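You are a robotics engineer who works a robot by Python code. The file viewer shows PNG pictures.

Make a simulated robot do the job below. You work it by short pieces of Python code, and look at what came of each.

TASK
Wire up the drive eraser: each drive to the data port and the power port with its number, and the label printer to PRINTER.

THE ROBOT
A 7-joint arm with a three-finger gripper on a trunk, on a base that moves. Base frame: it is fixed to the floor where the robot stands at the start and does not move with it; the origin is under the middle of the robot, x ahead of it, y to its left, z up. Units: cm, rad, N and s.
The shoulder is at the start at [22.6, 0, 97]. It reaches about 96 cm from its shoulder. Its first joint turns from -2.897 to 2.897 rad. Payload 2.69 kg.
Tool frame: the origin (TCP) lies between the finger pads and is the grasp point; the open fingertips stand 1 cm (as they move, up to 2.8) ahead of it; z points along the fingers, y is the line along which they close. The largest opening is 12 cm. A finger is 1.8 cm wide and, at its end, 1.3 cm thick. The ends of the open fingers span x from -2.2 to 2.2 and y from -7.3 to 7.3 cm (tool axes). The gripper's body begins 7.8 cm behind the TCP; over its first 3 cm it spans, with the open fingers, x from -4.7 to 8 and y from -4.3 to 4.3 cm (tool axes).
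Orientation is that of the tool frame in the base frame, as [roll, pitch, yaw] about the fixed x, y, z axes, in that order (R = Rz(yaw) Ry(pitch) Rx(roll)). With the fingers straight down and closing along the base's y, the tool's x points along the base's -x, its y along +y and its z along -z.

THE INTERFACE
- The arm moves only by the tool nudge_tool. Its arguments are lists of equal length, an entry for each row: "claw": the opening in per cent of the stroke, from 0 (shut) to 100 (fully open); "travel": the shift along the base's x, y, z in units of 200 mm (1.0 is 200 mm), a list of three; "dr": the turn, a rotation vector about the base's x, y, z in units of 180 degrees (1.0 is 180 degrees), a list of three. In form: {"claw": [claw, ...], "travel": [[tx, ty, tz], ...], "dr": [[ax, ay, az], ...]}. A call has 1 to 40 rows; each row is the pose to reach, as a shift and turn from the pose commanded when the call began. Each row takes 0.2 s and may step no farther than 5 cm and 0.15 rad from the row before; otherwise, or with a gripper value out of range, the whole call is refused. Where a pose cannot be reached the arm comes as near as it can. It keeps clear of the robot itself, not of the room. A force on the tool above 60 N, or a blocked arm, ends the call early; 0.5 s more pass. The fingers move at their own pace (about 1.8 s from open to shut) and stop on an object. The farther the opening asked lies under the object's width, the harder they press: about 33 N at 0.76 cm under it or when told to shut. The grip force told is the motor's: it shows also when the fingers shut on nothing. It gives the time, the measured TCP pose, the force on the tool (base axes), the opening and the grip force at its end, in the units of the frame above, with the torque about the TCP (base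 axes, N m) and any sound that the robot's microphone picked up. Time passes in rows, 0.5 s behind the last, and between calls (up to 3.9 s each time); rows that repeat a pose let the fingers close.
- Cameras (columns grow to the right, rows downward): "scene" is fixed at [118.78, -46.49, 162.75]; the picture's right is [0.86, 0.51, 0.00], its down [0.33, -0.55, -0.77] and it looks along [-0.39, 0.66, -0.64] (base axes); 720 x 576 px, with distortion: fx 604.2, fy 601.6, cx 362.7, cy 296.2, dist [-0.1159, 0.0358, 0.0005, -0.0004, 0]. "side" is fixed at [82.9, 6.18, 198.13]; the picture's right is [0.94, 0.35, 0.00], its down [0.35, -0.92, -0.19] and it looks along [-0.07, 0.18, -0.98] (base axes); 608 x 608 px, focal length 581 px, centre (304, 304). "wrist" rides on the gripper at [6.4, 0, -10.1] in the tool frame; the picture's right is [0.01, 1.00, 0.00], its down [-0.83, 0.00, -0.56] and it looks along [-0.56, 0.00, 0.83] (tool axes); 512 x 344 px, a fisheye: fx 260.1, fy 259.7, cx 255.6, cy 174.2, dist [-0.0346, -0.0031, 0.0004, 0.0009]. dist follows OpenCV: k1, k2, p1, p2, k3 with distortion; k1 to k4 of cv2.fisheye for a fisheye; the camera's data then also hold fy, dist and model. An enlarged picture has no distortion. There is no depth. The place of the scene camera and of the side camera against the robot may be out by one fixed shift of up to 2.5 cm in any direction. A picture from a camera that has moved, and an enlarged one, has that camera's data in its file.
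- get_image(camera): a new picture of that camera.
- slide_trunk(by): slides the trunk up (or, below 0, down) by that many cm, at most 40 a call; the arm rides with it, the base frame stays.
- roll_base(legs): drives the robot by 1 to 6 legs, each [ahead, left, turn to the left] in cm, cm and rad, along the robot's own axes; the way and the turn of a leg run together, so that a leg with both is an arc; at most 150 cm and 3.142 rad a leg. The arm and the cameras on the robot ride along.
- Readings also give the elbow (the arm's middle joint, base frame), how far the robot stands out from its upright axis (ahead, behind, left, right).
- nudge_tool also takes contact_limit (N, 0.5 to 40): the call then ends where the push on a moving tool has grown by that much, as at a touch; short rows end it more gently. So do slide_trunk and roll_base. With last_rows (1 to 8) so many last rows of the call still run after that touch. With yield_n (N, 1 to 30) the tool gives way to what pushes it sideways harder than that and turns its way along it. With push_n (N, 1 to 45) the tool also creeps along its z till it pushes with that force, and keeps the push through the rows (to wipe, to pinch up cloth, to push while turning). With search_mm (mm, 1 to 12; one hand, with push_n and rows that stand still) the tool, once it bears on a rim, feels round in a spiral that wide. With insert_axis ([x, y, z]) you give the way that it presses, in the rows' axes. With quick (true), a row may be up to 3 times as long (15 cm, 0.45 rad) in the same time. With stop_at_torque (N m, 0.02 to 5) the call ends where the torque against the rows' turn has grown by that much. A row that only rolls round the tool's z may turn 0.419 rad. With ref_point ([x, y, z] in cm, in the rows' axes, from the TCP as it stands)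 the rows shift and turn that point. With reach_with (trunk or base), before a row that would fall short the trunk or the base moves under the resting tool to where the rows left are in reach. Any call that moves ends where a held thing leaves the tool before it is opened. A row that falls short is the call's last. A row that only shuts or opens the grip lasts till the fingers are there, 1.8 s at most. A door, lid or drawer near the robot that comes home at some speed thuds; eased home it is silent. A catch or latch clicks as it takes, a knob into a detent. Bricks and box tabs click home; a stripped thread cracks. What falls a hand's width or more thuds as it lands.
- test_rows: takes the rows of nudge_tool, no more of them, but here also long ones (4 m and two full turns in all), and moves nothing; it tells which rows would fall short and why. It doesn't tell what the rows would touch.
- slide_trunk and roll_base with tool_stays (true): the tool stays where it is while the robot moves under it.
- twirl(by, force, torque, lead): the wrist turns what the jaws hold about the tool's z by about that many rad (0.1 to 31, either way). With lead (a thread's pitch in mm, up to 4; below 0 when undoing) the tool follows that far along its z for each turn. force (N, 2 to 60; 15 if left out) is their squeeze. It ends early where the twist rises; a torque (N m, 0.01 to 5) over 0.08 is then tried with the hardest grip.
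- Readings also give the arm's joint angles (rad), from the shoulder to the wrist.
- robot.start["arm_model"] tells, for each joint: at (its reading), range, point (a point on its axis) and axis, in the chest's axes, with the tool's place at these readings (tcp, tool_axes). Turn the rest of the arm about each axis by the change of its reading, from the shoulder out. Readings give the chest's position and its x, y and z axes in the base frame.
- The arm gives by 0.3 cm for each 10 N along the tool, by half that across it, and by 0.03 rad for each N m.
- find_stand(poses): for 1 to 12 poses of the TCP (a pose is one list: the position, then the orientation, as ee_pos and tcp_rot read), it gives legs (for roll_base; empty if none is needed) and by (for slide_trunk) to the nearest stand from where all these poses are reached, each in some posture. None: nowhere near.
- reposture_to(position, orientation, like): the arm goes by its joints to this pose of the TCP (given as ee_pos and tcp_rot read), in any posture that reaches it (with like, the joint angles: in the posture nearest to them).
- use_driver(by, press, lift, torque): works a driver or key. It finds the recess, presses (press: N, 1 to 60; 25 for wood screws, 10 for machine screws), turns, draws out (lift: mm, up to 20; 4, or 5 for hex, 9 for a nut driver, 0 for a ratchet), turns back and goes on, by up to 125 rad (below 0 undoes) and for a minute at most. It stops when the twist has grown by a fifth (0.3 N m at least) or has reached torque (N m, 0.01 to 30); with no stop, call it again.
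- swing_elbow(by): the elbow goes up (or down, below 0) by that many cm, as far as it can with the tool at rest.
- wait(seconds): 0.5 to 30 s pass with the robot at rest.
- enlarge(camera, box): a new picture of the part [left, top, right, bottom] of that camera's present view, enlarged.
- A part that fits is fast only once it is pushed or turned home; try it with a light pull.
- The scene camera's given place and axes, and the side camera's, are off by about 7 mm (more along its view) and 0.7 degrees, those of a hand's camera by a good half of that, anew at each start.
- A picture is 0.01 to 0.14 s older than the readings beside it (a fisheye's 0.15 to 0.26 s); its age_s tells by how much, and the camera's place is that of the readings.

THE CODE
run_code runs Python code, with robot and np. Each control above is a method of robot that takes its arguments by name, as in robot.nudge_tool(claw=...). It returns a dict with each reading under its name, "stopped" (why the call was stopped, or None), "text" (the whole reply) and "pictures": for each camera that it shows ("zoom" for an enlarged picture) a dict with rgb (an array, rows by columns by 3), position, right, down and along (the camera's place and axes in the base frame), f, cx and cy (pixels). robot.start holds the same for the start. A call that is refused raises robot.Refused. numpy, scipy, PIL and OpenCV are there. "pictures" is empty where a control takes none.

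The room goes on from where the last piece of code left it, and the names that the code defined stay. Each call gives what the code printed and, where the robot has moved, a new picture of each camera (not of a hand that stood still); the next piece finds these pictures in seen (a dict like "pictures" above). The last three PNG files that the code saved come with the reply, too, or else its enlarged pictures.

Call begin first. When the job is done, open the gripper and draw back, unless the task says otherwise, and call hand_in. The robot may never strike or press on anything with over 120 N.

Request:
begin()

```text
The code runs in /workdir/runs/start0.
t: 0.0
ee_pos: [60.98, -19.43, 100.1]
tcp_rot: [3.141, -0.002, -3.142]
force: [0.3, -0.3, -0.2]
moment: [0.02, 0.01, 0.0]
gripper_width: 12.02
finger_force: 0.0
joint angles: [1.419, 1.866, -1.093, 1.789, -1.152, 1.946, -2.62]
elbow: [30.71, -32.84, 108.87]
trunk travel left (down, up): [-54.7, 6.6]
robot x, y, heading: [0.02, -0.03, -0.0]
stands out: [65.9, 30.6, 30.6, 40.2]
chest position: [12.56, -0.09, 96.99]
chest axes: [[1.0, 0.0, 0.0], [0.0, 1.0, 0.0], [0.0, 0.0, 1.0]]
at 0 s; pictures: scene, wrist, side
```

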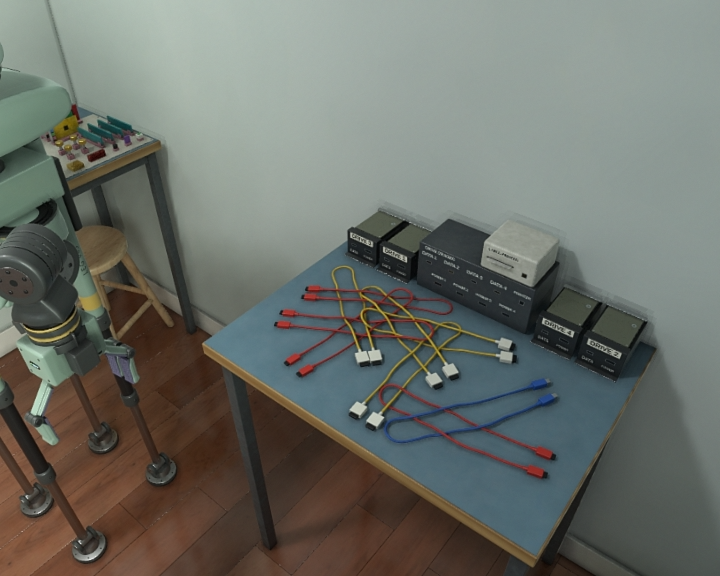

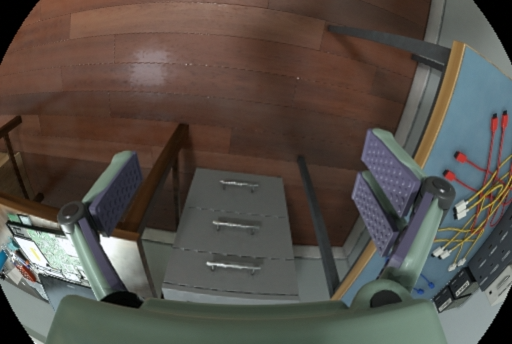

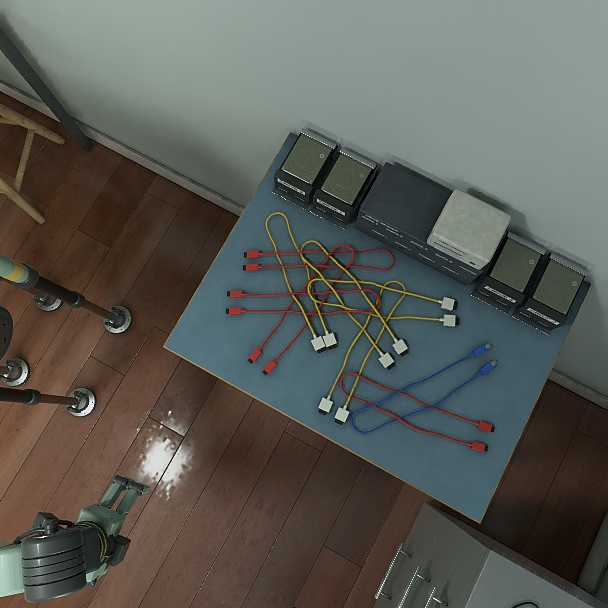

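```python
import pprint
print(robot.start.keys())
pprint.pprint(robot.start['arm_model'])
for k,v in robot.start['pictures'].items():
    print(k,{a:b for a,b in v.items() if a!='rgb'})
print([m for m in dir(robot) if not m.startswith('_')])
r=robot.enlarge(camera='scene',box=[330,190,500,330])
r=robot.enlarge(camera='scene',box=[420,210,580,350])
r=robot.enlarge(camera='scene',box=[510,270,670,400])
print(r['text'])
print({a:b for a,b in r['pictures']['zoom'].items() if a!='rgb'})
```

```text
dict_keys(['stopped', 'text', 't', 'ee_pos', 'tcp_rot', 'force', 'moment', 'gripper_width', 'finger_force', 'joint angles', 'elbow', 'trunk travel left (down, up)', 'robot x, y, heading', 'stands out', 'chest position', 'chest axes', 'pictures', 'arm_model'])
{'at': [1.41948, 1.86558, -1.09223, 1.78861, -1.15122, 1.94657, -2.61956],
 'axis': [[0.0, 0.0, -1.0],
          [-0.9886, -0.1507, 0.0],
          [0.1442, -0.946, 0.2905],
          [-0.4941, 0.1855, 0.8494],
          [0.8059, 0.4641, 0.3675],
          [-0.4991, 0.8666, 0.0001],
          [0.0004, 0.0004, -1.0]],
 'point': [[10.0, 0.0, 10.0],
           [10.0, 0.0, 0.0],
           [11.56, -10.22, 3.14],
           [18.22, -33.12, 12.01],
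           [28.65, -30.83, 17.58],
           [48.38, -19.46, 26.58],
           [48.38, -19.46, 19.58]],
 'range': [[-2.86234, 2.86234],
           [-1.15192, 2.16421],
           [-2.56563, 2.56563],
           [0.03491, 2.56563],
           [-2.86234, 2.86234],
           [-2.00713, 2.00713],
           [-3.00197, 3.00197]],
 'slides': [False, False, False, False, False, False, False],
 'tcp': [48.39, -19.45, 3.04],
 'tool_axes': [[-1.0, -0.0005, -0.0004],
               [-0.0005, 1.0, 0.0004],
               [0.0004, 0.0004, -1.0]]}
scene {'position': array([118.78, -46.49, 162.75]), 'right': array([0.8609, 0.5088, 0.    ]), 'down': array([ 0.3264, -0.5522, -0.7672]), 'along': array([-0.3904,  0.6604, -0.6414]), 'f': 604.2, 'cx': 362.7, 'cy': 296.2, 'fy': 601.6, 'dist': array([-0.1159,  0.0358,  0.0005, -0.0004,  0.    ]), 'model': 'radial', 'age_s': 0.083}
wrist {'position': array([ 54.56, -19.57, 110.07]), 'right': array([-4.8e-03,  1.0e+00, -9.0e-04]), 'down': array([0.8314, 0.0045, 0.5556]), 'along': array([ 0.5556,  0.0018, -0.8314]), 'f': 260.1, 'cx': 255.6, 'cy': 174.2, 'fy': 259.7, 'dist': array([-0.0346, -0.0031,  0.0004,  0.0009]), 'model': 'fisheye', 'age_s': 0.23}
side {'position': array([ 82.9 ,   6.18, 198.13]), 'right': array([0.9357, 0.3529, 0.    ]), 'down': array([ 0.3464, -0.9184, -0.1911]), 'along': array([-0.0674,  0.1788, -0.9816]), 'f': 580.7, 'cx': 304.0, 'cy': 304.0, 'age_s': 0.089}
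['Refused', 'start']
4.25 times; it has an f, cx and cy of its own
{'position': array([118.78, -46.49, 162.75]), 'right': array([0.8609, 0.5088, 0.    ]), 'down': array([ 0.3264, -0.5522, -0.7672]), 'along': array([-0.3904,  0.6604, -0.6414]), 'f': 2568.6, 'cx': -630.9, 'cy': 118.2, 'age_s': 0.083}
at 0 s; pictures: 002_zoom.png, 003_zoom.png, 004_zoom.png
```

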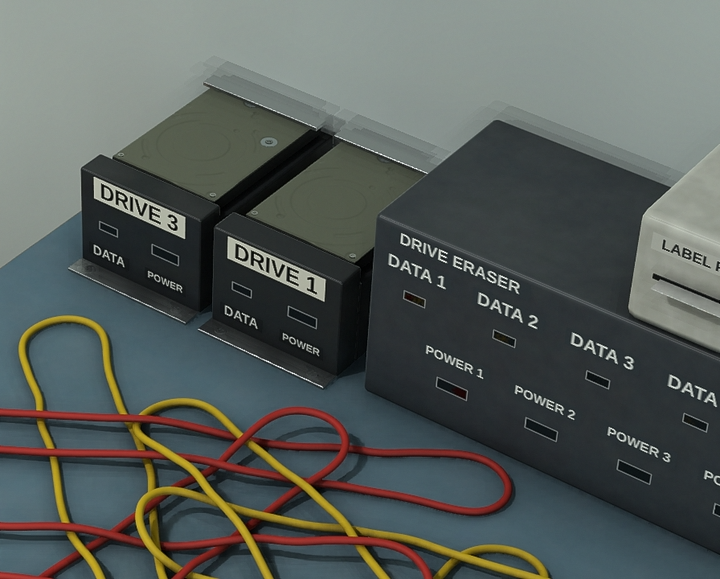

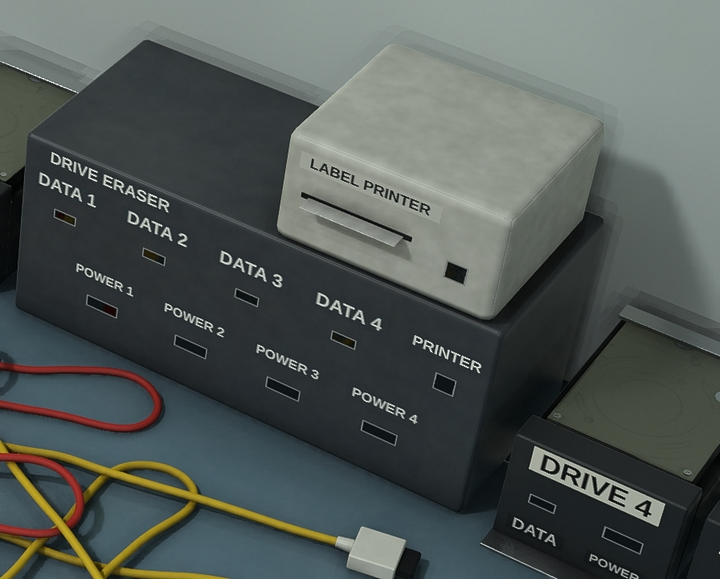

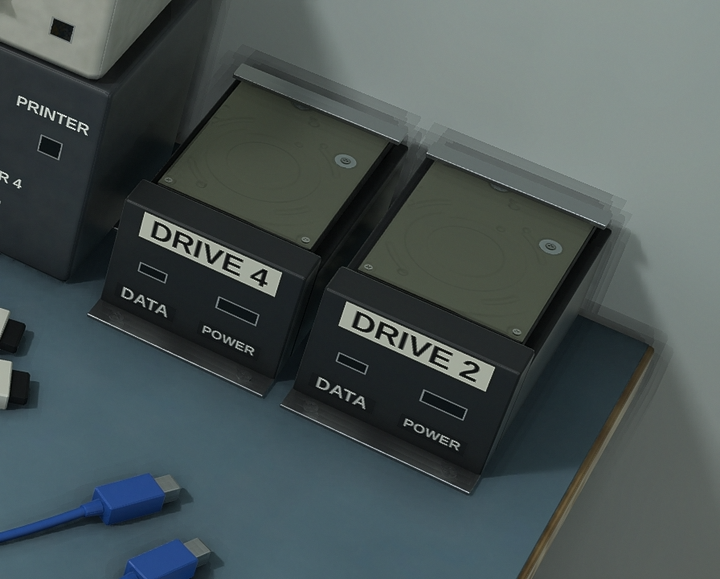

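```python
r=robot.enlarge(camera='side',box=[210,200,420,410])
r=robot.enlarge(camera='side',box=[300,270,510,480])
r=robot.enlarge(camera='scene',box=[265,255,565,495])
import os
print(os.listdir('.'))
```

```text
['now.json', '.link', '.new', '.mark', '.shown', 'printed.txt', 'pics']
at 0 s; pictures: 005_zoom.png, 006_zoom.png, 007_zoom.png
```

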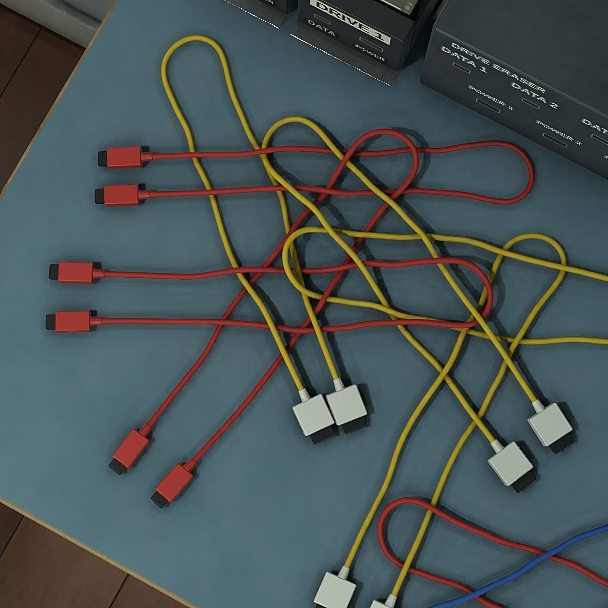

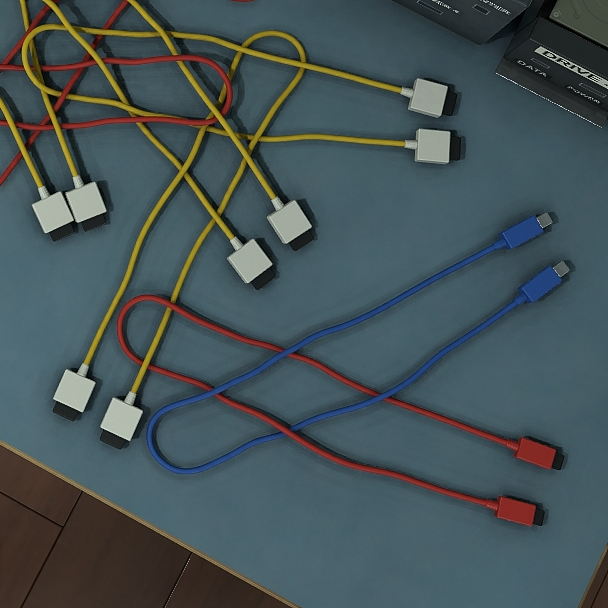

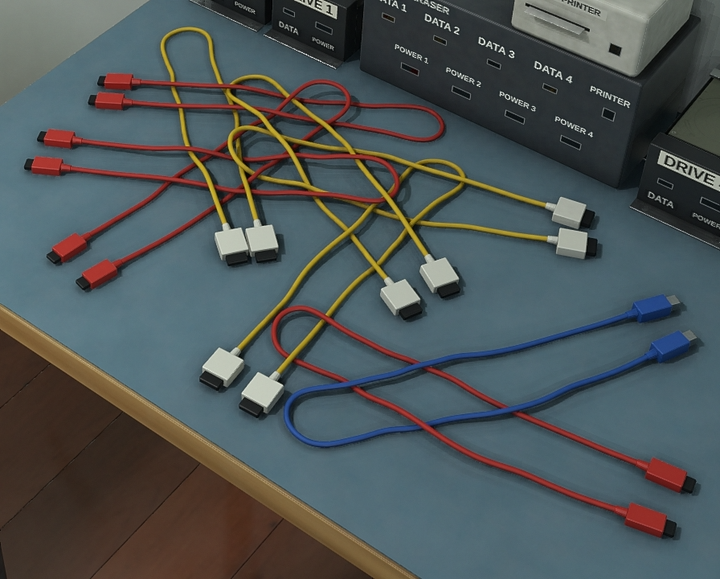

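```python
import cv2
from scipy.spatial.transform import Rotation as Rot
from PIL import Image, ImageDraw
def ray(cam,uv):
    uv=np.array(uv,float).reshape(1,1,2)
    K=np.array([[cam['f'],0,cam['cx']],[0,cam.get('fy',cam['f']),cam['cy']],[0,0,1]])
    if cam.get('model')=='fisheye':
        p=cv2.fisheye.undistortPoints(uv,K,np.array(cam['dist']))[0,0]
    elif 'dist' in cam:
        p=cv2.undistortPointsIter(uv,K,np.array(cam['dist']),None,None,(cv2.TERM_CRITERIA_COUNT|cv2.TERM_CRITERIA_EPS,50,1e-9))[0,0]
    else:
        p=np.array([(uv[0,0,0]-cam['cx'])/K[0,0],(uv[0,0,1]-cam['cy'])/K[1,1]])
    d=p[0]*np.array(cam['right'])+p[1]*np.array(cam['down'])+np.array(cam['along'])
    return np.array(cam['position'],float),d/np.linalg.norm(d)
def proj(cam,P):
    P=np.array(P,float).reshape(-1,3)-np.array(cam['position'])
    Q=np.stack([P@cam['right'],P@cam['down'],P@cam['along']],1)
    K=np.array([[cam['f'],0,cam['cx']],[0,cam.get('fy',cam['f']),cam['cy']],[0,0,1]])
    if cam.get('model')=='fisheye':
        uv=cv2.fisheye.projectPoints(Q.reshape(-1,1,3),np.zeros(3),np.zeros(3),K,np.array(cam['dist']))[0]
    else:
        uv=cv2.projectPoints(Q.reshape(-1,1,3),np.zeros(3),np.zeros(3),K,np.array(cam.get('dist',np.zeros(5))))[0]
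    uv=uv.reshape(-1,2)
    return uv[0] if len(uv)==1 else uv
def tri(rays):
    A=np.zeros((3,3));b=np.zeros(3)
    for o,d in rays:
        M=np.eye(3)-np.outer(d,d);A+=M;b+=M@o
    P=np.linalg.solve(A,b)
    return P,[float(np.linalg.norm(np.cross(P-o,d))) for o,d in rays]
def onplane(cam,uv,p0,n=(0,0,1)):
    o,d=ray(cam,uv);n=np.array(n,float)
    if np.isscalar(p0):p0=np.array([0,0,p0])
    return o+d*((np.array(p0)-o)@n)/(d@n)
np.set_printoptions(precision=3,suppress=True,linewidth=150)
S0=robot.start['pictures']
sc,sd=S0['scene'],S0['side']
for name,a,b in [('table FL',(203,345),(164,346)),('table FR',(537,560),(480,522)),('table BR',(655,348),(588,290)),('blue1',(539,384),(481,349)),('red',(546,453),(485,426)),('redL',(314,289),(253,254)),('white',(359,410),(326,405))]:
    print(name,tri([ray(sc,a),ray(sd,b)]))
r=robot.enlarge(camera='side',box=[260,115,440,295])
r=robot.enlarge(camera='side',box=[420,175,600,355])
```

```text
table FL (array([51.106,  8.982, 81.778]), [0.604222017120561, 0.6042220171205536])
table FR (array([120.365,  -0.533,  82.529]), [0.5626062616439723, 0.5626062616439957])
table BR (array([126.674,  49.311,  84.589]), [0.5943281588919572, 0.5943281588919868])
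blue1 (array([110.248,  30.515,  83.643]), [0.8166213260262603, 0.8166213260262504])
red (array([115.694,  16.692,  83.619]), [0.5220262119647893, 0.5220262119647654])
redL (array([60.931, 32.804, 83.084]), [0.7194841894042018, 0.7194841894041982])
white (array([85.619,  9.522, 83.428]), [0.5780930151980491, 0.5780930151980617])
at 0 s; pictures: 008_zoom.png, 009_zoom.png
```

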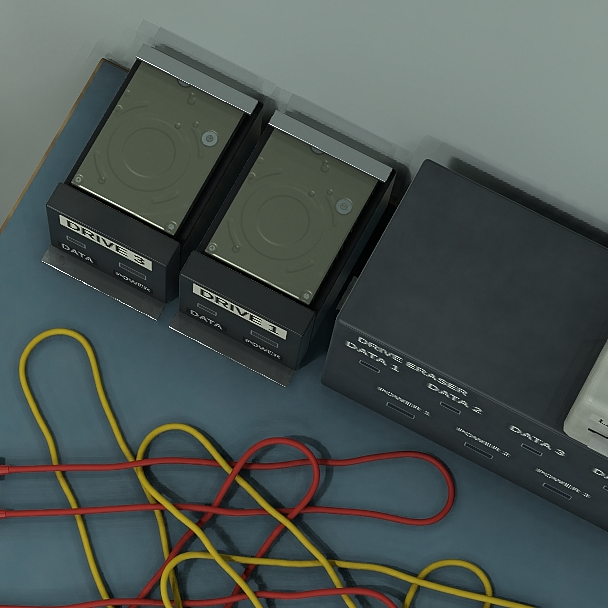

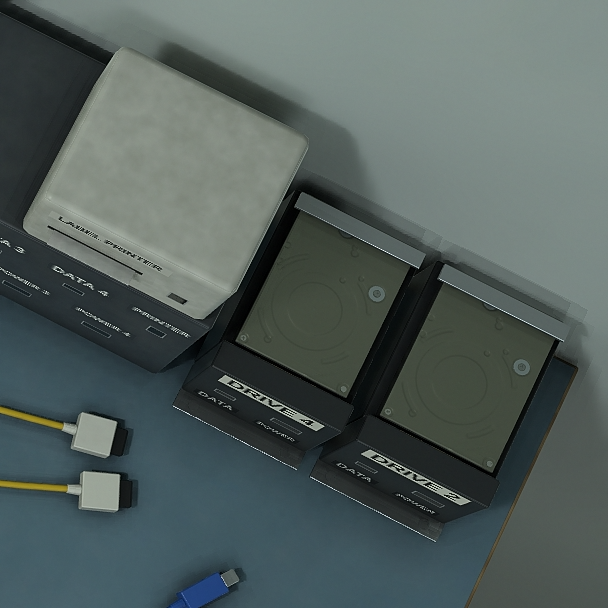

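```python
import time
r=robot.enlarge(camera='scene',box=[0,300,170,470])
r=robot.enlarge(camera='side',box=[340,420,528,608])
r=robot.enlarge(camera='wrist',box=[0,0,512,344])
for name,uv,z in [('cab corner',(424,503),70),('cab corner',(424,503),60),('cab corner',(424,503),50),('cab2',(489,551),70)]:
    print(name,onplane(sd,uv,z))
wr=S0['wrist']
print(tri([ray(sd,(424,503)),ray(wr,(298,298))]))
print(tri([ray(sd,(424,503)),ray(wr,(283,178))]))
for name,uv in [('cab floor L',(283,178)),('cab floor R',(197,168)),('desk leg',(183,124)),('table leg FL',(327,28)),('table leg FR',(300,156))]:
    print(name,onplane(wr,uv,0))
```

```text
cab corner [112.839  -1.529  70.   ]
cab corner [115.176  -2.131  60.   ]
cab corner [117.513  -2.733  50.   ]
cab2 [128.472  -5.804  70.   ]
(array([112.048,  -4.896,  77.926]), [3.9601627923355687, 3.9601627923355758])
(array([128.554,  -5.555,   2.701]), [0.02591004227814984, 0.025910042278165395])
cab floor L [130.403  -5.178   0.   ]
cab floor R [124.464 -49.275   0.   ]
desk leg [ 99.957 -53.495   0.   ]
table leg FL [54.824  9.972 -0.   ]
table leg FR [117.211   2.464   0.   ]
at 0 s; pictures: 010_zoom.png, 011_zoom.png, 012_zoom.png
```

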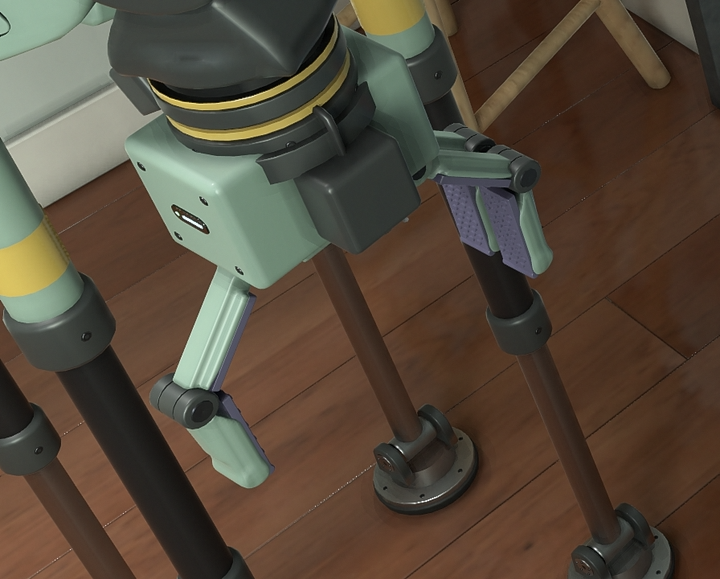

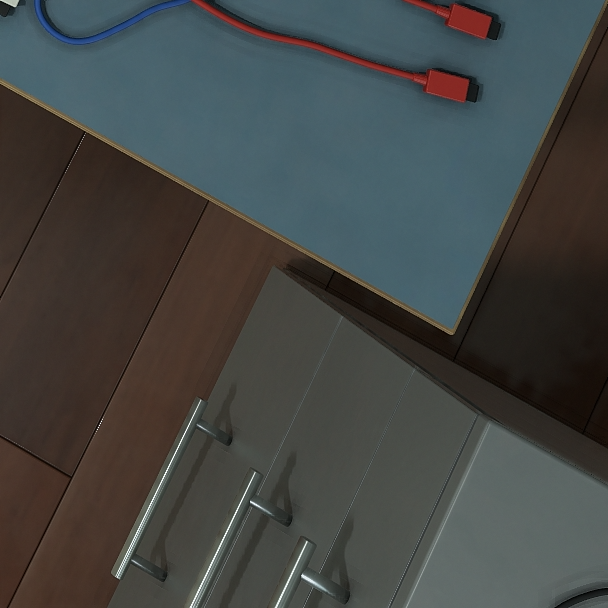

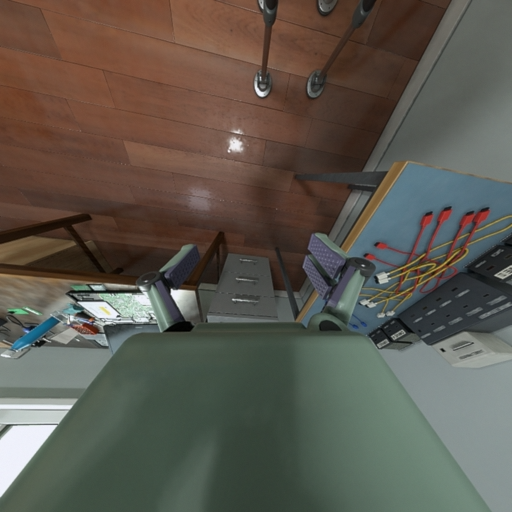

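```python
for a,b in [((160,470),(118,320)),((103,438),(47,298)),((88,546),(81,401)),((37,500),(14,372))]:
    print(tri([ray(sc,a),ray(sd,b)]),onplane(sc,a,1),onplane(sd,b,1))
for name,uv in [('desk leg',(183,124)),('desk leg2',(20,118))]:
    print(name,onplane(wr,uv,0))
for uv in [(138,232),(80,222),(10,203),(150,280)]:
    print(uv,onplane(wr,uv,75),onplane(wr,uv,85))
def save(im,name,scale=1):
    I=Image.fromarray(np.ascontiguousarray(im).astype(np.uint8))
    if scale!=1:I=I.resize((int(I.width*scale),int(I.height*scale)),Image.LANCZOS)
    I.save(name)
save(wr['rgb'],'w.png',2)
Z={}
Z['a']=robot.enlarge(camera='scene',box=[330,190,500,330])['pictures']['zoom']
Z['b']=robot.enlarge(camera='scene',box=[420,210,580,350])['pictures']['zoom']
Z['c']=robot.enlarge(camera='scene',box=[510,270,670,400])['pictures']['zoom']
Z['d']=robot.enlarge(camera='side',box=[260,115,440,295])['pictures']['zoom']
Z['e']=robot.enlarge(camera='side',box=[420,175,600,355])['pictures']['zoom']
obs={'d3D':(('a',(108,229)),('d',(76,242))),'d3P':(('a',(165,254)),('d',(132,270))),
'd1D':(('a',(241,290)),('d',(207,309))),'d1P':(('a',(302,317)),('d',(264,339))),
'D1':(('b',(64,217)),('d',(370,366))),'D2':(('b',(153,256)),('d',(451,407))),'D3':(('b',(246,297)),('d',(532,449))),
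'P1':(('b',(101,306)),('d',(400,409))),'P2':(('b',(190,346)),('d',(478,450))),'P3':(('b',(282,388)),('d',(557,490))),
'D4':(('b',(343,340)),('e',(73,289))),'P4':(('b',(378,432)),('e',(96,329))),'PR':(('b',(444,384)),('e',(156,331))),'LP':(('b',(455,272)),('e',(177,298))),
'd4D':(('c',(152,272)),('e',(225,394))),'d4P':(('c',(237,311)),('e',(285,425))),'d2D':(('c',(352,364)),('e',(366,467))),'d2P':(('c',(443,404)),('e',(427,499)))}
port0={}
for k,o in obs.items():
    P,e=tri([ray(Z[c],uv) for c,uv in o]);port0[k]=P;print(k,P,np.round(e,2))
```

```text
(array([11.489, 13.455,  3.36 ]), [1.070050884522312, 1.0700508845223322]) [ 8.969 13.704  1.   ] [11.475 14.262  1.   ]
(array([-14.158,  12.179,   3.091]), [0.5855703820292303, 0.5855703820292374]) [-16.445  12.61    1.   ] [-14.715  12.641   1.   ]
(array([ 10.448, -15.924,   1.059]), [0.9522862016406588, 0.9522862016406612]) [  9.586 -16.515   1.   ] [ 11.156 -15.24    1.   ]
(array([-13.892, -14.776,   2.587]), [0.6931307114327089, 0.693130711432709]) [-15.854 -14.898   1.   ] [-14.12  -14.433   1.   ]
desk leg [ 99.957 -53.495   0.   ]
desk leg2 [  85.333 -171.292    0.   ]
(138, 232) [ 93.094 -44.694  75.   ] [ 82.106 -37.53   85.   ]
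(80, 222) [ 91.836 -60.953  75.   ] [ 81.207 -49.153  85.   ]
(10, 203) [ 88.524 -91.232  75.   ] [ 78.839 -70.798  85.   ]
(150, 280) [112.537 -47.825  75.   ] [ 96.005 -39.768  85.   ]
d3D [61.764 47.613 85.733] [0.77 0.77]
d3P [65.604 47.132 85.77 ] [0.75 0.75]
d1D [70.692 46.386 85.778] [0.78 0.78]
d1P [74.586 45.796 85.887] [0.75 0.75]
D1 [81.122 44.885 90.153] [0.78 0.78]
D2 [86.272 44.187 90.197] [0.79 0.79]
D3 [91.416 43.458 90.232] [0.77 0.77]
P1 [83.656 44.606 85.701] [0.76 0.76]
P2 [88.834 43.812 85.836] [0.75 0.75]
P3 [93.972 43.12  85.871] [0.76 0.76]
D4 [96.555 42.712 90.262] [0.74 0.74]
P4 [99.123 42.335 85.966] [0.77 0.77]
PR [101.688  42.02   90.31 ] [0.75 0.75]
LP [101.071  42.065  96.528] [0.74 0.74]
d4D [107.318  41.209  86.218] [0.76 0.76]
d4P [111.161  40.712  86.174] [0.73 0.73]
d2D [116.226  39.973  86.23 ] [0.75 0.75]
d2P [120.017  39.389  86.365] [0.73 0.73]
at 0 s; pictures: w.png
```

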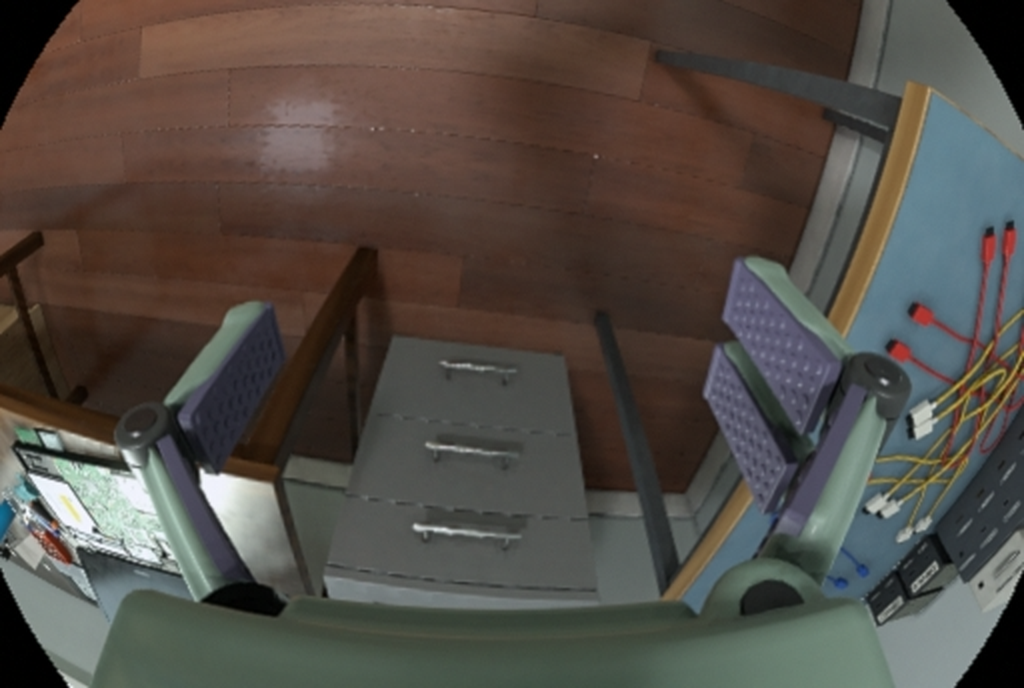

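```python
r=robot.slide_trunk(by=6)
print(r['text'])
r=robot.roll_base(legs=[[0,-25,0],[0,0,1.43]])
print(r['text'])
```

```text
t: 1.3
ee_pos: [60.99, -19.49, 105.97]
tcp_rot: [3.141, -0.002, -3.142]
force: [-0.2, 0.6, -0.2]
moment: [-0.01, -0.01, 0.05]
gripper_width: 12.02
finger_force: 0.0
joint angles: [1.421, 1.868, -1.093, 1.787, -1.148, 1.946, -2.621]
elbow: [30.73, -33.17, 114.91]
trunk travel left (down, up): [-60.7, 0.6]
robot x, y, heading: [0.02, -0.03, -0.0]
stands out: [65.9, 30.6, 30.6, 40.2]
chest position: [12.56, 0.03, 102.94]
chest axes: [[1.0, 0.0, -0.0001], [0.0, 1.0, 0.0], [0.0001, 0.0, 1.0]]
t: 7.3
ee_pos: [26.37, 33.14, 106.11]
tcp_rot: [-3.14, 0.0, -1.686]
force: [-0.3, -0.1, 0.8]
moment: [0.02, 0.01, 0.01]
gripper_width: 12.02
finger_force: 0.1
joint angles: [1.419, 1.869, -1.093, 1.785, -1.148, 1.946, -2.621]
elbow: [36.73, 1.45, 115.01]
trunk travel left (down, up): [-60.6, 0.8]
robot x, y, heading: [0.19, -25.32, 1.455]
stands out: [65.9, 30.6, 30.6, 40.1]
chest position: [1.52, -12.59, 102.95]
chest axes: [[0.1154, 0.9933, -0.0001], [-0.9933, 0.1154, -0.0003], [-0.0002, 0.0001, 1.0]]
at 7 s; pictures: scene, wrist, side
```

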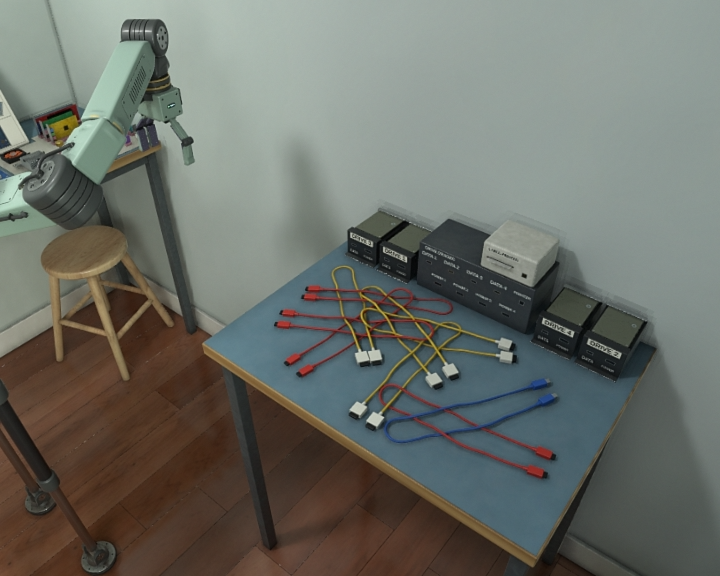

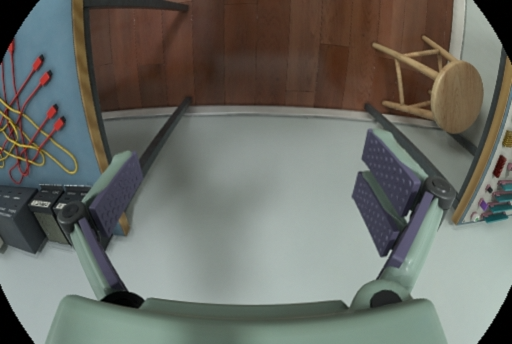

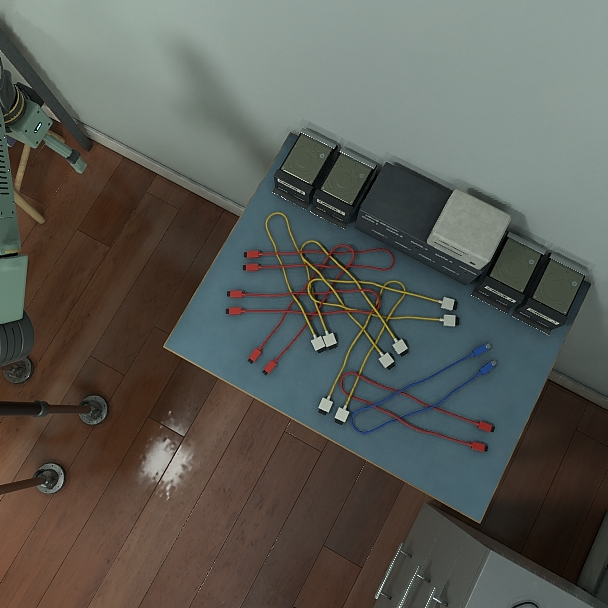

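```python
AM=robot.start['arm_model']
q_at=np.array(AM['at']);ax_=np.array(AM['axis']);pt_=np.array(AM['point']);rng=np.array(AM['range'])
ax_=ax_/np.linalg.norm(ax_,axis=1)[:,None]
Rt0=np.array(AM['tool_axes']).T; pt0=np.array(AM['tcp'])
def fk(q,full=False):
    R=np.eye(3);t=np.zeros(3);pts=[];axs=[]
    for i in range(7):
        pts.append(R@pt_[i]+t);axs.append(R@ax_[i])
        Ri=Rot.from_rotvec(ax_[i]*(q[i]-q_at[i])).as_matrix()
        t=t+R@(pt_[i]-Ri@pt_[i]);R=R@Ri
    if full:return R@pt0+t,R@Rt0,np.array(pts),np.array(axs)
    return R@pt0+t,R@Rt0
def ik(p,R,q0,it=150,w=0.02):
    q=np.array(q0,float)
    mid=rng.mean(1);half=(rng[:,1]-rng[:,0])/2
    for k in range(it):
        P,Rr,pts,axs=fk(q,True)
        e=np.r_[(p-P)/30,Rot.from_matrix(R@Rr.T).as_rotvec()]
        J=np.array([np.r_[np.cross(axs[i],P-pts[i])/30,axs[i]] for i in range(7)]).T
        Ji=J.T@np.linalg.inv(J@J.T+1e-3*np.eye(6))
        x=(q-mid)/half
        dq=Ji@e+(np.eye(7)-Ji@J)@(-w*x**7*4)*(k<it-15)
        n=np.abs(dq).max()
        if n>0.25:dq*=0.25/n
        q=np.clip(q+dq,rng[:,0],rng[:,1])
        if n<1e-4:break
    P,Rr=fk(q)
    return q,np.linalg.norm(p-P),np.linalg.norm(Rot.from_matrix(R@Rr.T).as_rotvec())
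def toolR(yaw,tilt):
    # plug axis heading yaw; tool z tilted by 'tilt' from straight down toward that heading; tool x points backwards
    f=np.array([np.cos(yaw),np.sin(yaw),0]);up=np.array([0,0,1.])
    z=np.sin(tilt)*f-np.cos(tilt)*up
    x=-np.cos(tilt)*f-np.sin(tilt)*up
    return np.stack([x,np.cross(z,x),z],1)
print(toolR(0,0))
r=robot.wait(seconds=0.5)
Rc=np.array(r['chest axes']).T;pc=np.array(r['chest position'])
P,Rr=fk(r['joint angles']);print(Rc@P+pc,r['ee_pos'])
# plugs from the first overhead picture: (body centre, cable boot)
plugs0={'R1a':((253,254),(263,254)),'R1b':((252,267),(262,267)),'R2a':((236,294),(246,294)),'R2b':((235,311),(245,311)),'R3a':((255,354),(262,346)),'R3b':((270,366),(277,359)),
'R4a':((485,426),(475,423)),'R4b':((479,446),(469,444)),'Ba':((481,350),(471,355)),'Bb':((487,368),(478,374)),
'Y1a':((318,343),(314,334)),'Y1b':((330,340),(326,331)),'Y2a':((387,360),(381,353)),'Y2b':((400,346),(395,338)),'Y3a':((448,303),(438,301)),'Y3b':((450,320),(440,320)),'Y4a':((326,405),(330,396)),'Y4b':((342,414),(346,405))}
PL={}
for k,(a,b) in plugs0.items():
    A=onplane(sd,a,83.3);B=onplane(sd,b,83.3);PL[k]=(A,np.arctan2(*(A-B)[1::-1]))
    print(k,A,round(np.degrees(PL[k][1])))
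def trial(bx,by,h,verbose=False):
    Rc=Rot.from_euler('z',h).as_matrix();pc=np.array([bx,by,103])+Rc@[12.55,0,0]
    bad=[]
    T=[(k,A+[0,0,2],toolR(y,0.25)) for k,(A,y) in PL.items()]+[(k,P+[-.4,-3,2],toolR(1.43,0.25)) for k,P in port0.items()]
    for k,p,R in T:
        best=None
        for q7 in (-2.4,0,2.4):
            q0=q_at.copy();q0[6]=q7
            q,e1,e2=ik(Rc.T@(p-pc),Rc.T@R,q0,it=60)
            m=np.min(np.minimum(q-rng[:,0],rng[:,1]-q))
            s=m-e1-10*e2
            if best is None or s>best[0]:best=(s,q,e1,e2)
        if verbose:print(k,best[1],round(best[0],2))
        if best[0]<0.03:bad.append(k)
    return bad
print(trial(62,-28,1.2,True))
```

```text
[[-1. -0.  0.]
 [-0.  1.  0.]
 [-0.  0. -1.]]
[ 26.579  33.179 106.095] [26.39, 33.12, 105.95]
R1a [61.555 33.174 83.3  ] -159
R1b [62.377 30.547 83.3  ] -159
R2a [61.428 24.173 83.3  ] -159
R2b [62.545 20.862 83.3  ] -159
R3a [69.493 14.227 83.3  ] -110
R3b [73.136 13.065 83.3  ] -114
R4a [116.282  16.952  83.3  ] 4
R4b [116.321  12.944  83.3  ] 10
Ba [111.154  30.79   83.3  ] 47
Bb [113.324  27.802  83.3  ] 53
Y1a [80.408 20.687 83.3  ] -46
Y1b [82.434 22.092 83.3  ] -46
Y2a [94.353 22.333 83.3  ] -30
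Y2b [95.86  25.873 83.3  ] -39
Y3a [102.096  37.529  83.3  ] 9
Y3b [103.542  34.365  83.3  ] 21
Y4a [86.102  9.85  83.3  ] -94
Y4b [89.607  9.33  83.3  ] -94
R1a [ 0.6    1.686 -1.499  2.076 -1.251  1.408  2.305] 0.48
R1b [ 0.662  1.689 -1.488  2.166 -1.247  1.398  2.333] 0.4
R2a [ 0.738  1.828 -1.509  2.366 -1.181  1.239  2.42 ] 0.2
R2b [ 0.822  1.832 -1.48   2.469 -1.175  1.228  2.442] 0.1
R3a [ 0.979  1.698 -1.411  2.566 -1.118  1.55   1.567] -0.01
R3b [ 1.15   1.703 -1.405  2.566 -1.112  1.564  1.492] -1.1
R4a [ 1.641  1.691 -1.522  1.925 -1.688  1.537 -1.721] 0.47
R4b [ 1.766  1.667 -1.497  1.997 -1.692  1.524 -1.869] 0.48
Ba [ 1.368  1.633 -1.49   1.804 -1.676  1.465 -2.311] 0.53
Bb [ 1.458  1.638 -1.493  1.808 -1.635  1.428 -2.509] 0.49
Y1a [ 1.046  1.868 -1.516  2.395 -1.28   1.636  0.188] 0.17
Y1b [ 1.065  1.869 -1.534  2.338 -1.3    1.64   0.115] 0.23
Y2a [ 1.303  1.84  -1.549  2.238 -1.465  1.642 -0.498] 0.32
Y2b [ 1.207  1.843 -1.59   2.081 -1.44   1.653 -0.407] 0.32
Y3a [ 1.06   1.743 -1.582  1.768 -1.65   1.57  -1.39 ] 0.42
Y3b [ 1.188  1.715 -1.546  1.869 -1.675  1.54  -1.616] 0.45
Y4a [ 1.556  1.85  -1.465  2.531 -1.17   1.6    0.656] 0.04
Y4b [ 1.632  1.856 -1.485  2.477 -1.2    1.615  0.531] 0.09
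d3D [ 0.389  1.736 -1.491  1.907 -1.63   1.523 -1.842] 0.43
d3P [ 0.489  1.727 -1.477  1.947 -1.628  1.518 -1.902] 0.44
d1D [ 0.619  1.713 -1.462  1.986 -1.625  1.51  -1.992] 0.45
d1P [ 0.715  1.702 -1.449  2.002 -1.62   1.505 -2.071] 0.46
D1 [ 0.854  1.731 -1.359  1.967 -1.537  1.548 -2.237] 0.43
D2 [ 0.952  1.714 -1.351  1.94  -1.533  1.544 -2.362] 0.45
D3 [ 1.035  1.697 -1.347  1.894 -1.53   1.541 -2.493] 0.47
P1 [ 0.91   1.671 -1.437  1.988 -1.614  1.488 -2.281] 0.49
P2 [ 1.005  1.657 -1.428  1.954 -1.604  1.484 -2.411] 0.51
P3 [ 1.085  1.674 -1.445  1.896 -1.573  1.449 -2.545] 0.46
D4 [ 1.101  1.682 -1.345  1.828 -1.528  1.541 -2.626] 0.38
P4 [ 1.144  1.657 -1.439  1.821 -1.564  1.452 -2.682] 0.32
PR [ 1.148  1.669 -1.345  1.741 -1.527  1.543 -2.762] 0.24
LP [ 1.117  1.742 -1.251  1.681 -1.452  1.632 -2.766] 0.24
d4D [ 1.194  1.618 -1.411  1.654 -1.569  1.482 -2.905] 0.1
d4P [ 1.201  1.613 -1.41   1.557 -1.564  1.484 -3.002] -0.09
d2D [ 1.178  1.961 -1.832  1.408 -1.112  1.147  3.002] -0.42
d2P [ 1.187  1.722 -1.552  1.277 -1.398  1.384  3.002] -0.04
['R3a', 'R3b', 'd4P', 'd2D', 'd2P']
at 8 s; pictures: scene, wrist, side
```

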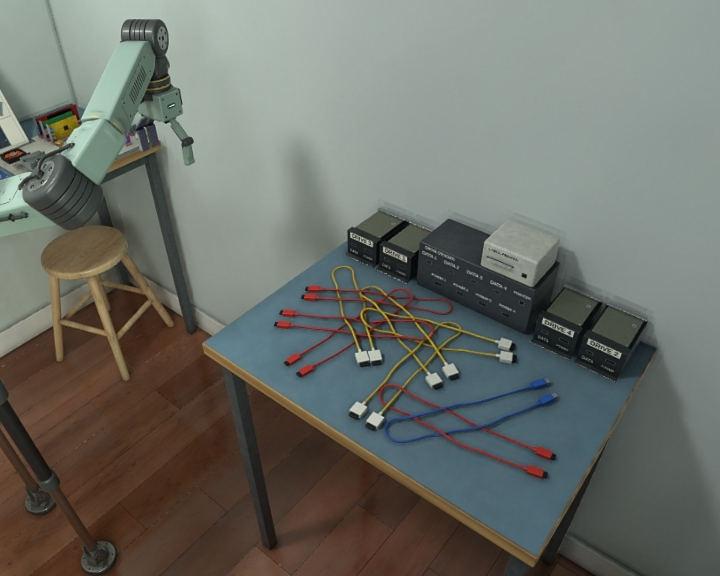

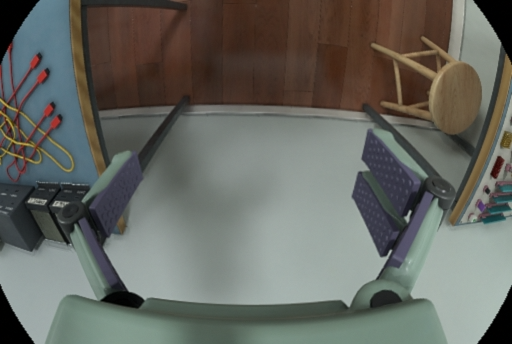

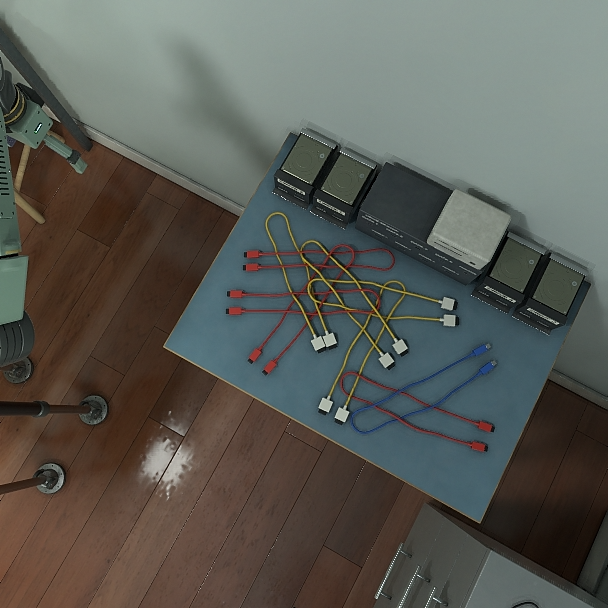

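```python
def base_leg(r,x,y,h=None):
    bx,by,bh=r['robot x, y, heading']
    d=np.array([x-bx,y-by]);c,s=np.cos(bh),np.sin(bh)
    legs=[[c*d[0]+s*d[1],-s*d[0]+c*d[1],0]]
    if h is not None:legs.append([0,0,h-bh])
    return [[float(a) for a in l] for l in legs]
r=robot.roll_base(legs=base_leg(r,52,-33))
print(r['text'])
```

```text
t: 12.5
ee_pos: [78.83, 25.74, 105.97]
tcp_rot: [-3.14, -0.001, -1.683]
force: [-0.2, -0.2, -0.6]
moment: [0.0, -0.05, 0.0]
gripper_width: 12.02
finger_force: 0.0
joint angles: [1.421, 1.869, -1.093, 1.785, -1.148, 1.946, -2.621]
elbow: [88.92, -5.76, 115.16]
trunk travel left (down, up): [-60.6, 0.8]
robot x, y, heading: [52.5, -32.5, 1.456]
stands out: [65.9, 30.6, 30.6, 40.1]
chest position: [54.04, -20.2, 102.86]
chest axes: [[0.1126, 0.9936, 0.0001], [-0.9936, 0.1126, -0.0002], [-0.0002, -0.0001, 1.0]]
at 13 s; pictures: scene, wrist, side
```

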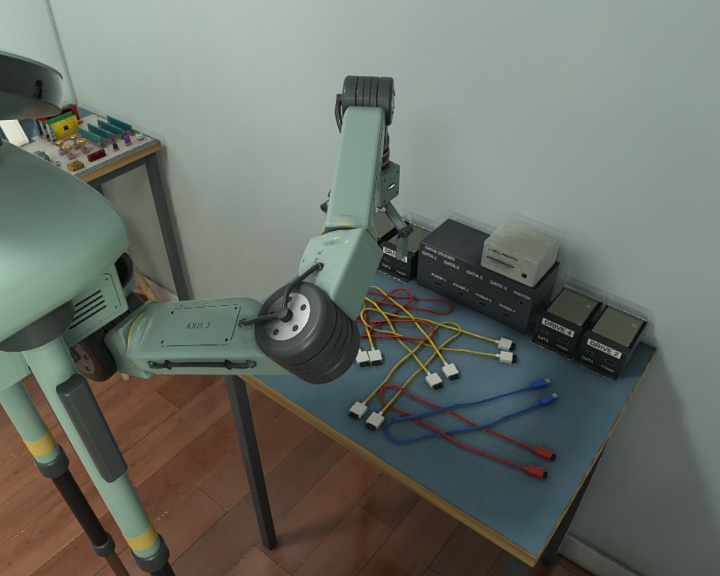

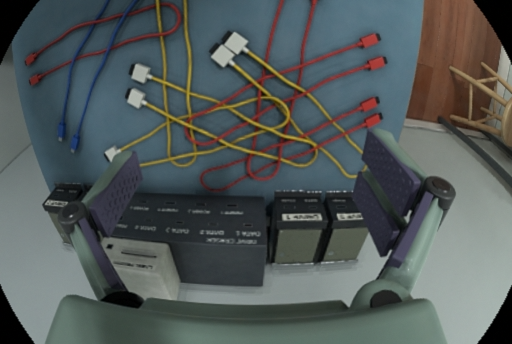

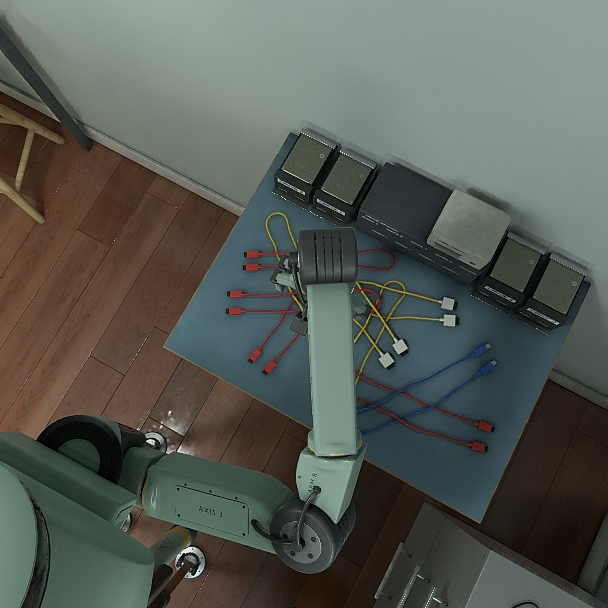

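```python
ST={'r':r,'claw':100.}
def pose(r=None):
    r=r or ST['r']
    return np.array(r['ee_pos'],float),Rot.from_euler('xyz',r['tcp_rot']).as_matrix()
def brief(r):
    p,R=pose(r)
    print('t',r['t'],'p',p,'yaw %.1f tilt %.1f'%(np.degrees(np.arctan2(-R[0,1],R[1,1])),np.degrees(np.arccos(np.clip(-R[2,2],-1,1)))),'F',r['force'],'M',r['moment'],'w',r['gripper_width'],r['finger_force'],'q',np.round(r['joint angles'],2),'STOP:',r['stopped'])
    known=set(robot.start.keys())
    ex=[l for l in r['text'].split('\n') if l.split(':')[0] not in known]
    if ex:print('   ',ex)
def call(rows,**kw):
    # rows: list of (dp[cm], rotvec[rad], claw)
    r=robot.nudge_tool(claw=[float(x[2]) for x in rows],travel=[[float(a)/20 for a in x[0]] for x in rows],dr=[[float(a)/np.pi for a in x[1]] for x in rows],**kw)
    ST['r']=r;ST['claw']=rows[-1][2]
    return r
def goto(p=None,R=None,claw=None,step=3.0,rstep=0.12,hold=0,quiet=False,**kw):
    p0,R0=pose()
    p=p0 if p is None else np.array(p,float);R=R0 if R is None else R
    c=ST['claw'] if claw is None else claw
    dp=p-p0;rv=Rot.from_matrix(R@R0.T).as_rotvec()
    n=int(max(1,np.ceil(np.linalg.norm(dp)/step),np.ceil(np.linalg.norm(rv)/rstep)))
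    n=min(n,40-hold)
    rows=[(dp*(i+1)/n,rv*(i+1)/n,c) for i in range(n)]+[(dp,rv,c)]*hold
    r=call(rows,**kw)
    if not quiet:brief(r)
    return r
def grip(claw,n=1,quiet=False):
    r=call([(np.zeros(3),np.zeros(3),claw)]*n)
    if not quiet:brief(r)
    return r
def zoomat(cam,P,half,name=None):
    c=ST['r']['pictures'].get(cam) if cam=='wrist' else S0[cam]
    u,v=proj(c,P)
    return robot.enlarge(camera=cam,box=[int(u-half),int(v-half),int(u+half),int(v+half)])['pictures']['zoom']
r=goto([100,20,102],toolR(np.radians(-60),0))
r=grip(13,3)
z1=zoomat('scene',pose()[0]+[0,0,3],60)
print(r['pictures'].keys())
```

```text
t 17.2 p [ 99.91  19.95 102.1 ] yaw -60.1 tilt 0.2 F [-1.0, -0.1, -0.3] M [0.0, -0.01, -0.01] w 12.02 0.0 q [ 1.66  1.96 -1.4   1.45 -1.2   1.78 -0.77] STOP: None
    ["joints allow a turn about the tool's z of: [0.175, -2.269]"]
t 19.1 p [ 99.93  19.96 102.08] yaw -60.1 tilt 0.1 F [0.2, 0.1, -0.1] M [0.02, -0.02, 0.02] w 1.6 0.0 q [ 1.66  1.96 -1.4   1.45 -1.2   1.78 -0.77] STOP: None
    ['mean force: [0.13, -0.14, -0.1]', "joints allow a turn about the tool's z of: [0.175, -2.269]"]
dict_keys([])
at 19 s; pictures: scene, wrist, side, 027_zoom.png
```

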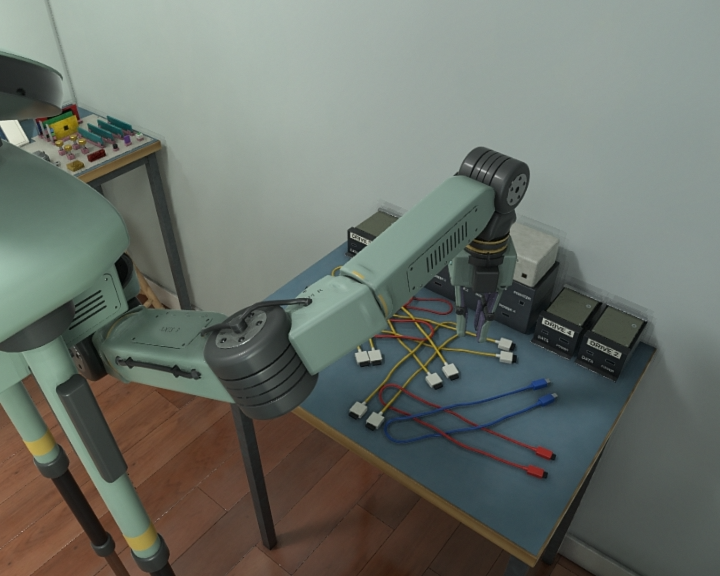

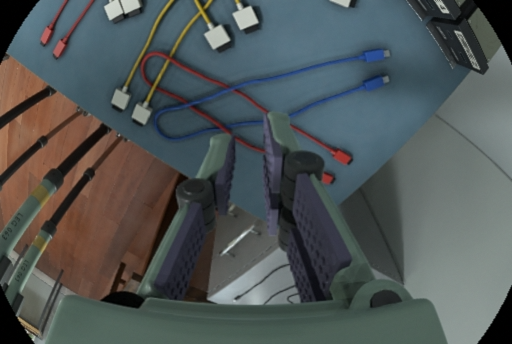

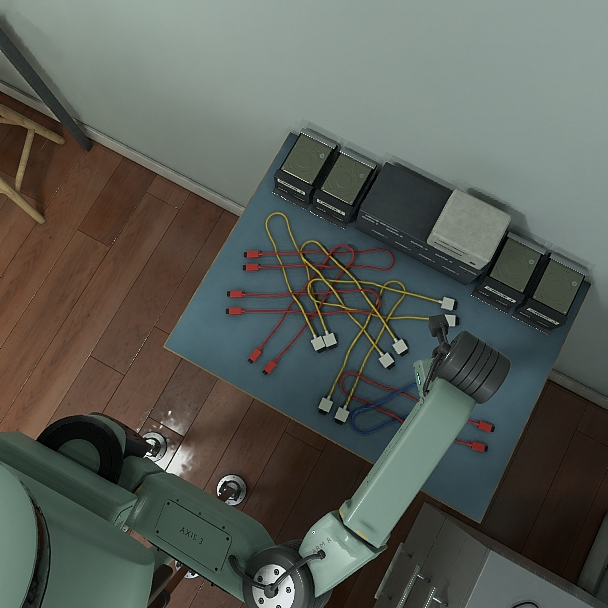

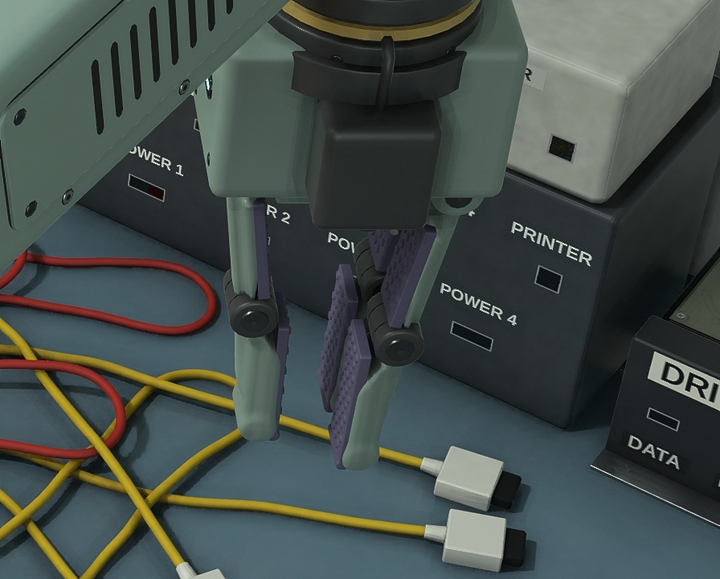

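```python
def wcam():
    return robot.get_image(camera='wrist')['pictures']['wrist']
w1=wcam(); p1,R1=pose()
wz=robot.enlarge(camera='wrist',box=[170,80,340,250])['pictures']['zoom']
print({a:b for a,b in wz.items() if a!='rgb'})
print({a:b for a,b in w1.items() if a!='rgb'})
r=goto([103,20,102],toolR(np.radians(15),0))
z2=zoomat('scene',pose()[0]+[0,0,5],70); p2,R2=pose()
```

```text
{'position': array([ 96.85,  25.43, 112.26]), 'right': array([0.865, 0.501, 0.002]), 'down': array([ 0.417, -0.721,  0.554]), 'along': array([ 0.279, -0.478, -0.833]), 'f': 712.8, 'cx': 257.7, 'cy': 285.7, 'age_s': 0.225}
{'position': array([ 96.85,  25.43, 112.26]), 'right': array([0.865, 0.501, 0.002]), 'down': array([ 0.417, -0.721,  0.554]), 'along': array([ 0.279, -0.478, -0.833]), 'f': 260.1, 'cx': 255.6, 'cy': 174.2, 'fy': 259.7, 'dist': array([-0.035, -0.003,  0.   ,  0.001]), 'model': 'fisheye', 'age_s': 0.225}
t 21.8 p [103.08  19.96 101.91] yaw 15.3 tilt 0.4 F [-0.2, 0.7, -0.4] M [0.03, -0.01, -0.03] w 1.6 0.0 q [ 1.6   1.86 -1.32  1.34 -1.34  1.87 -2.14] STOP: None
    ["joints allow a turn about the tool's z of: [1.745, -0.873]"]
at 22 s; pictures: scene, wrist, side, 030_zoom.png, 032_zoom.png
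```

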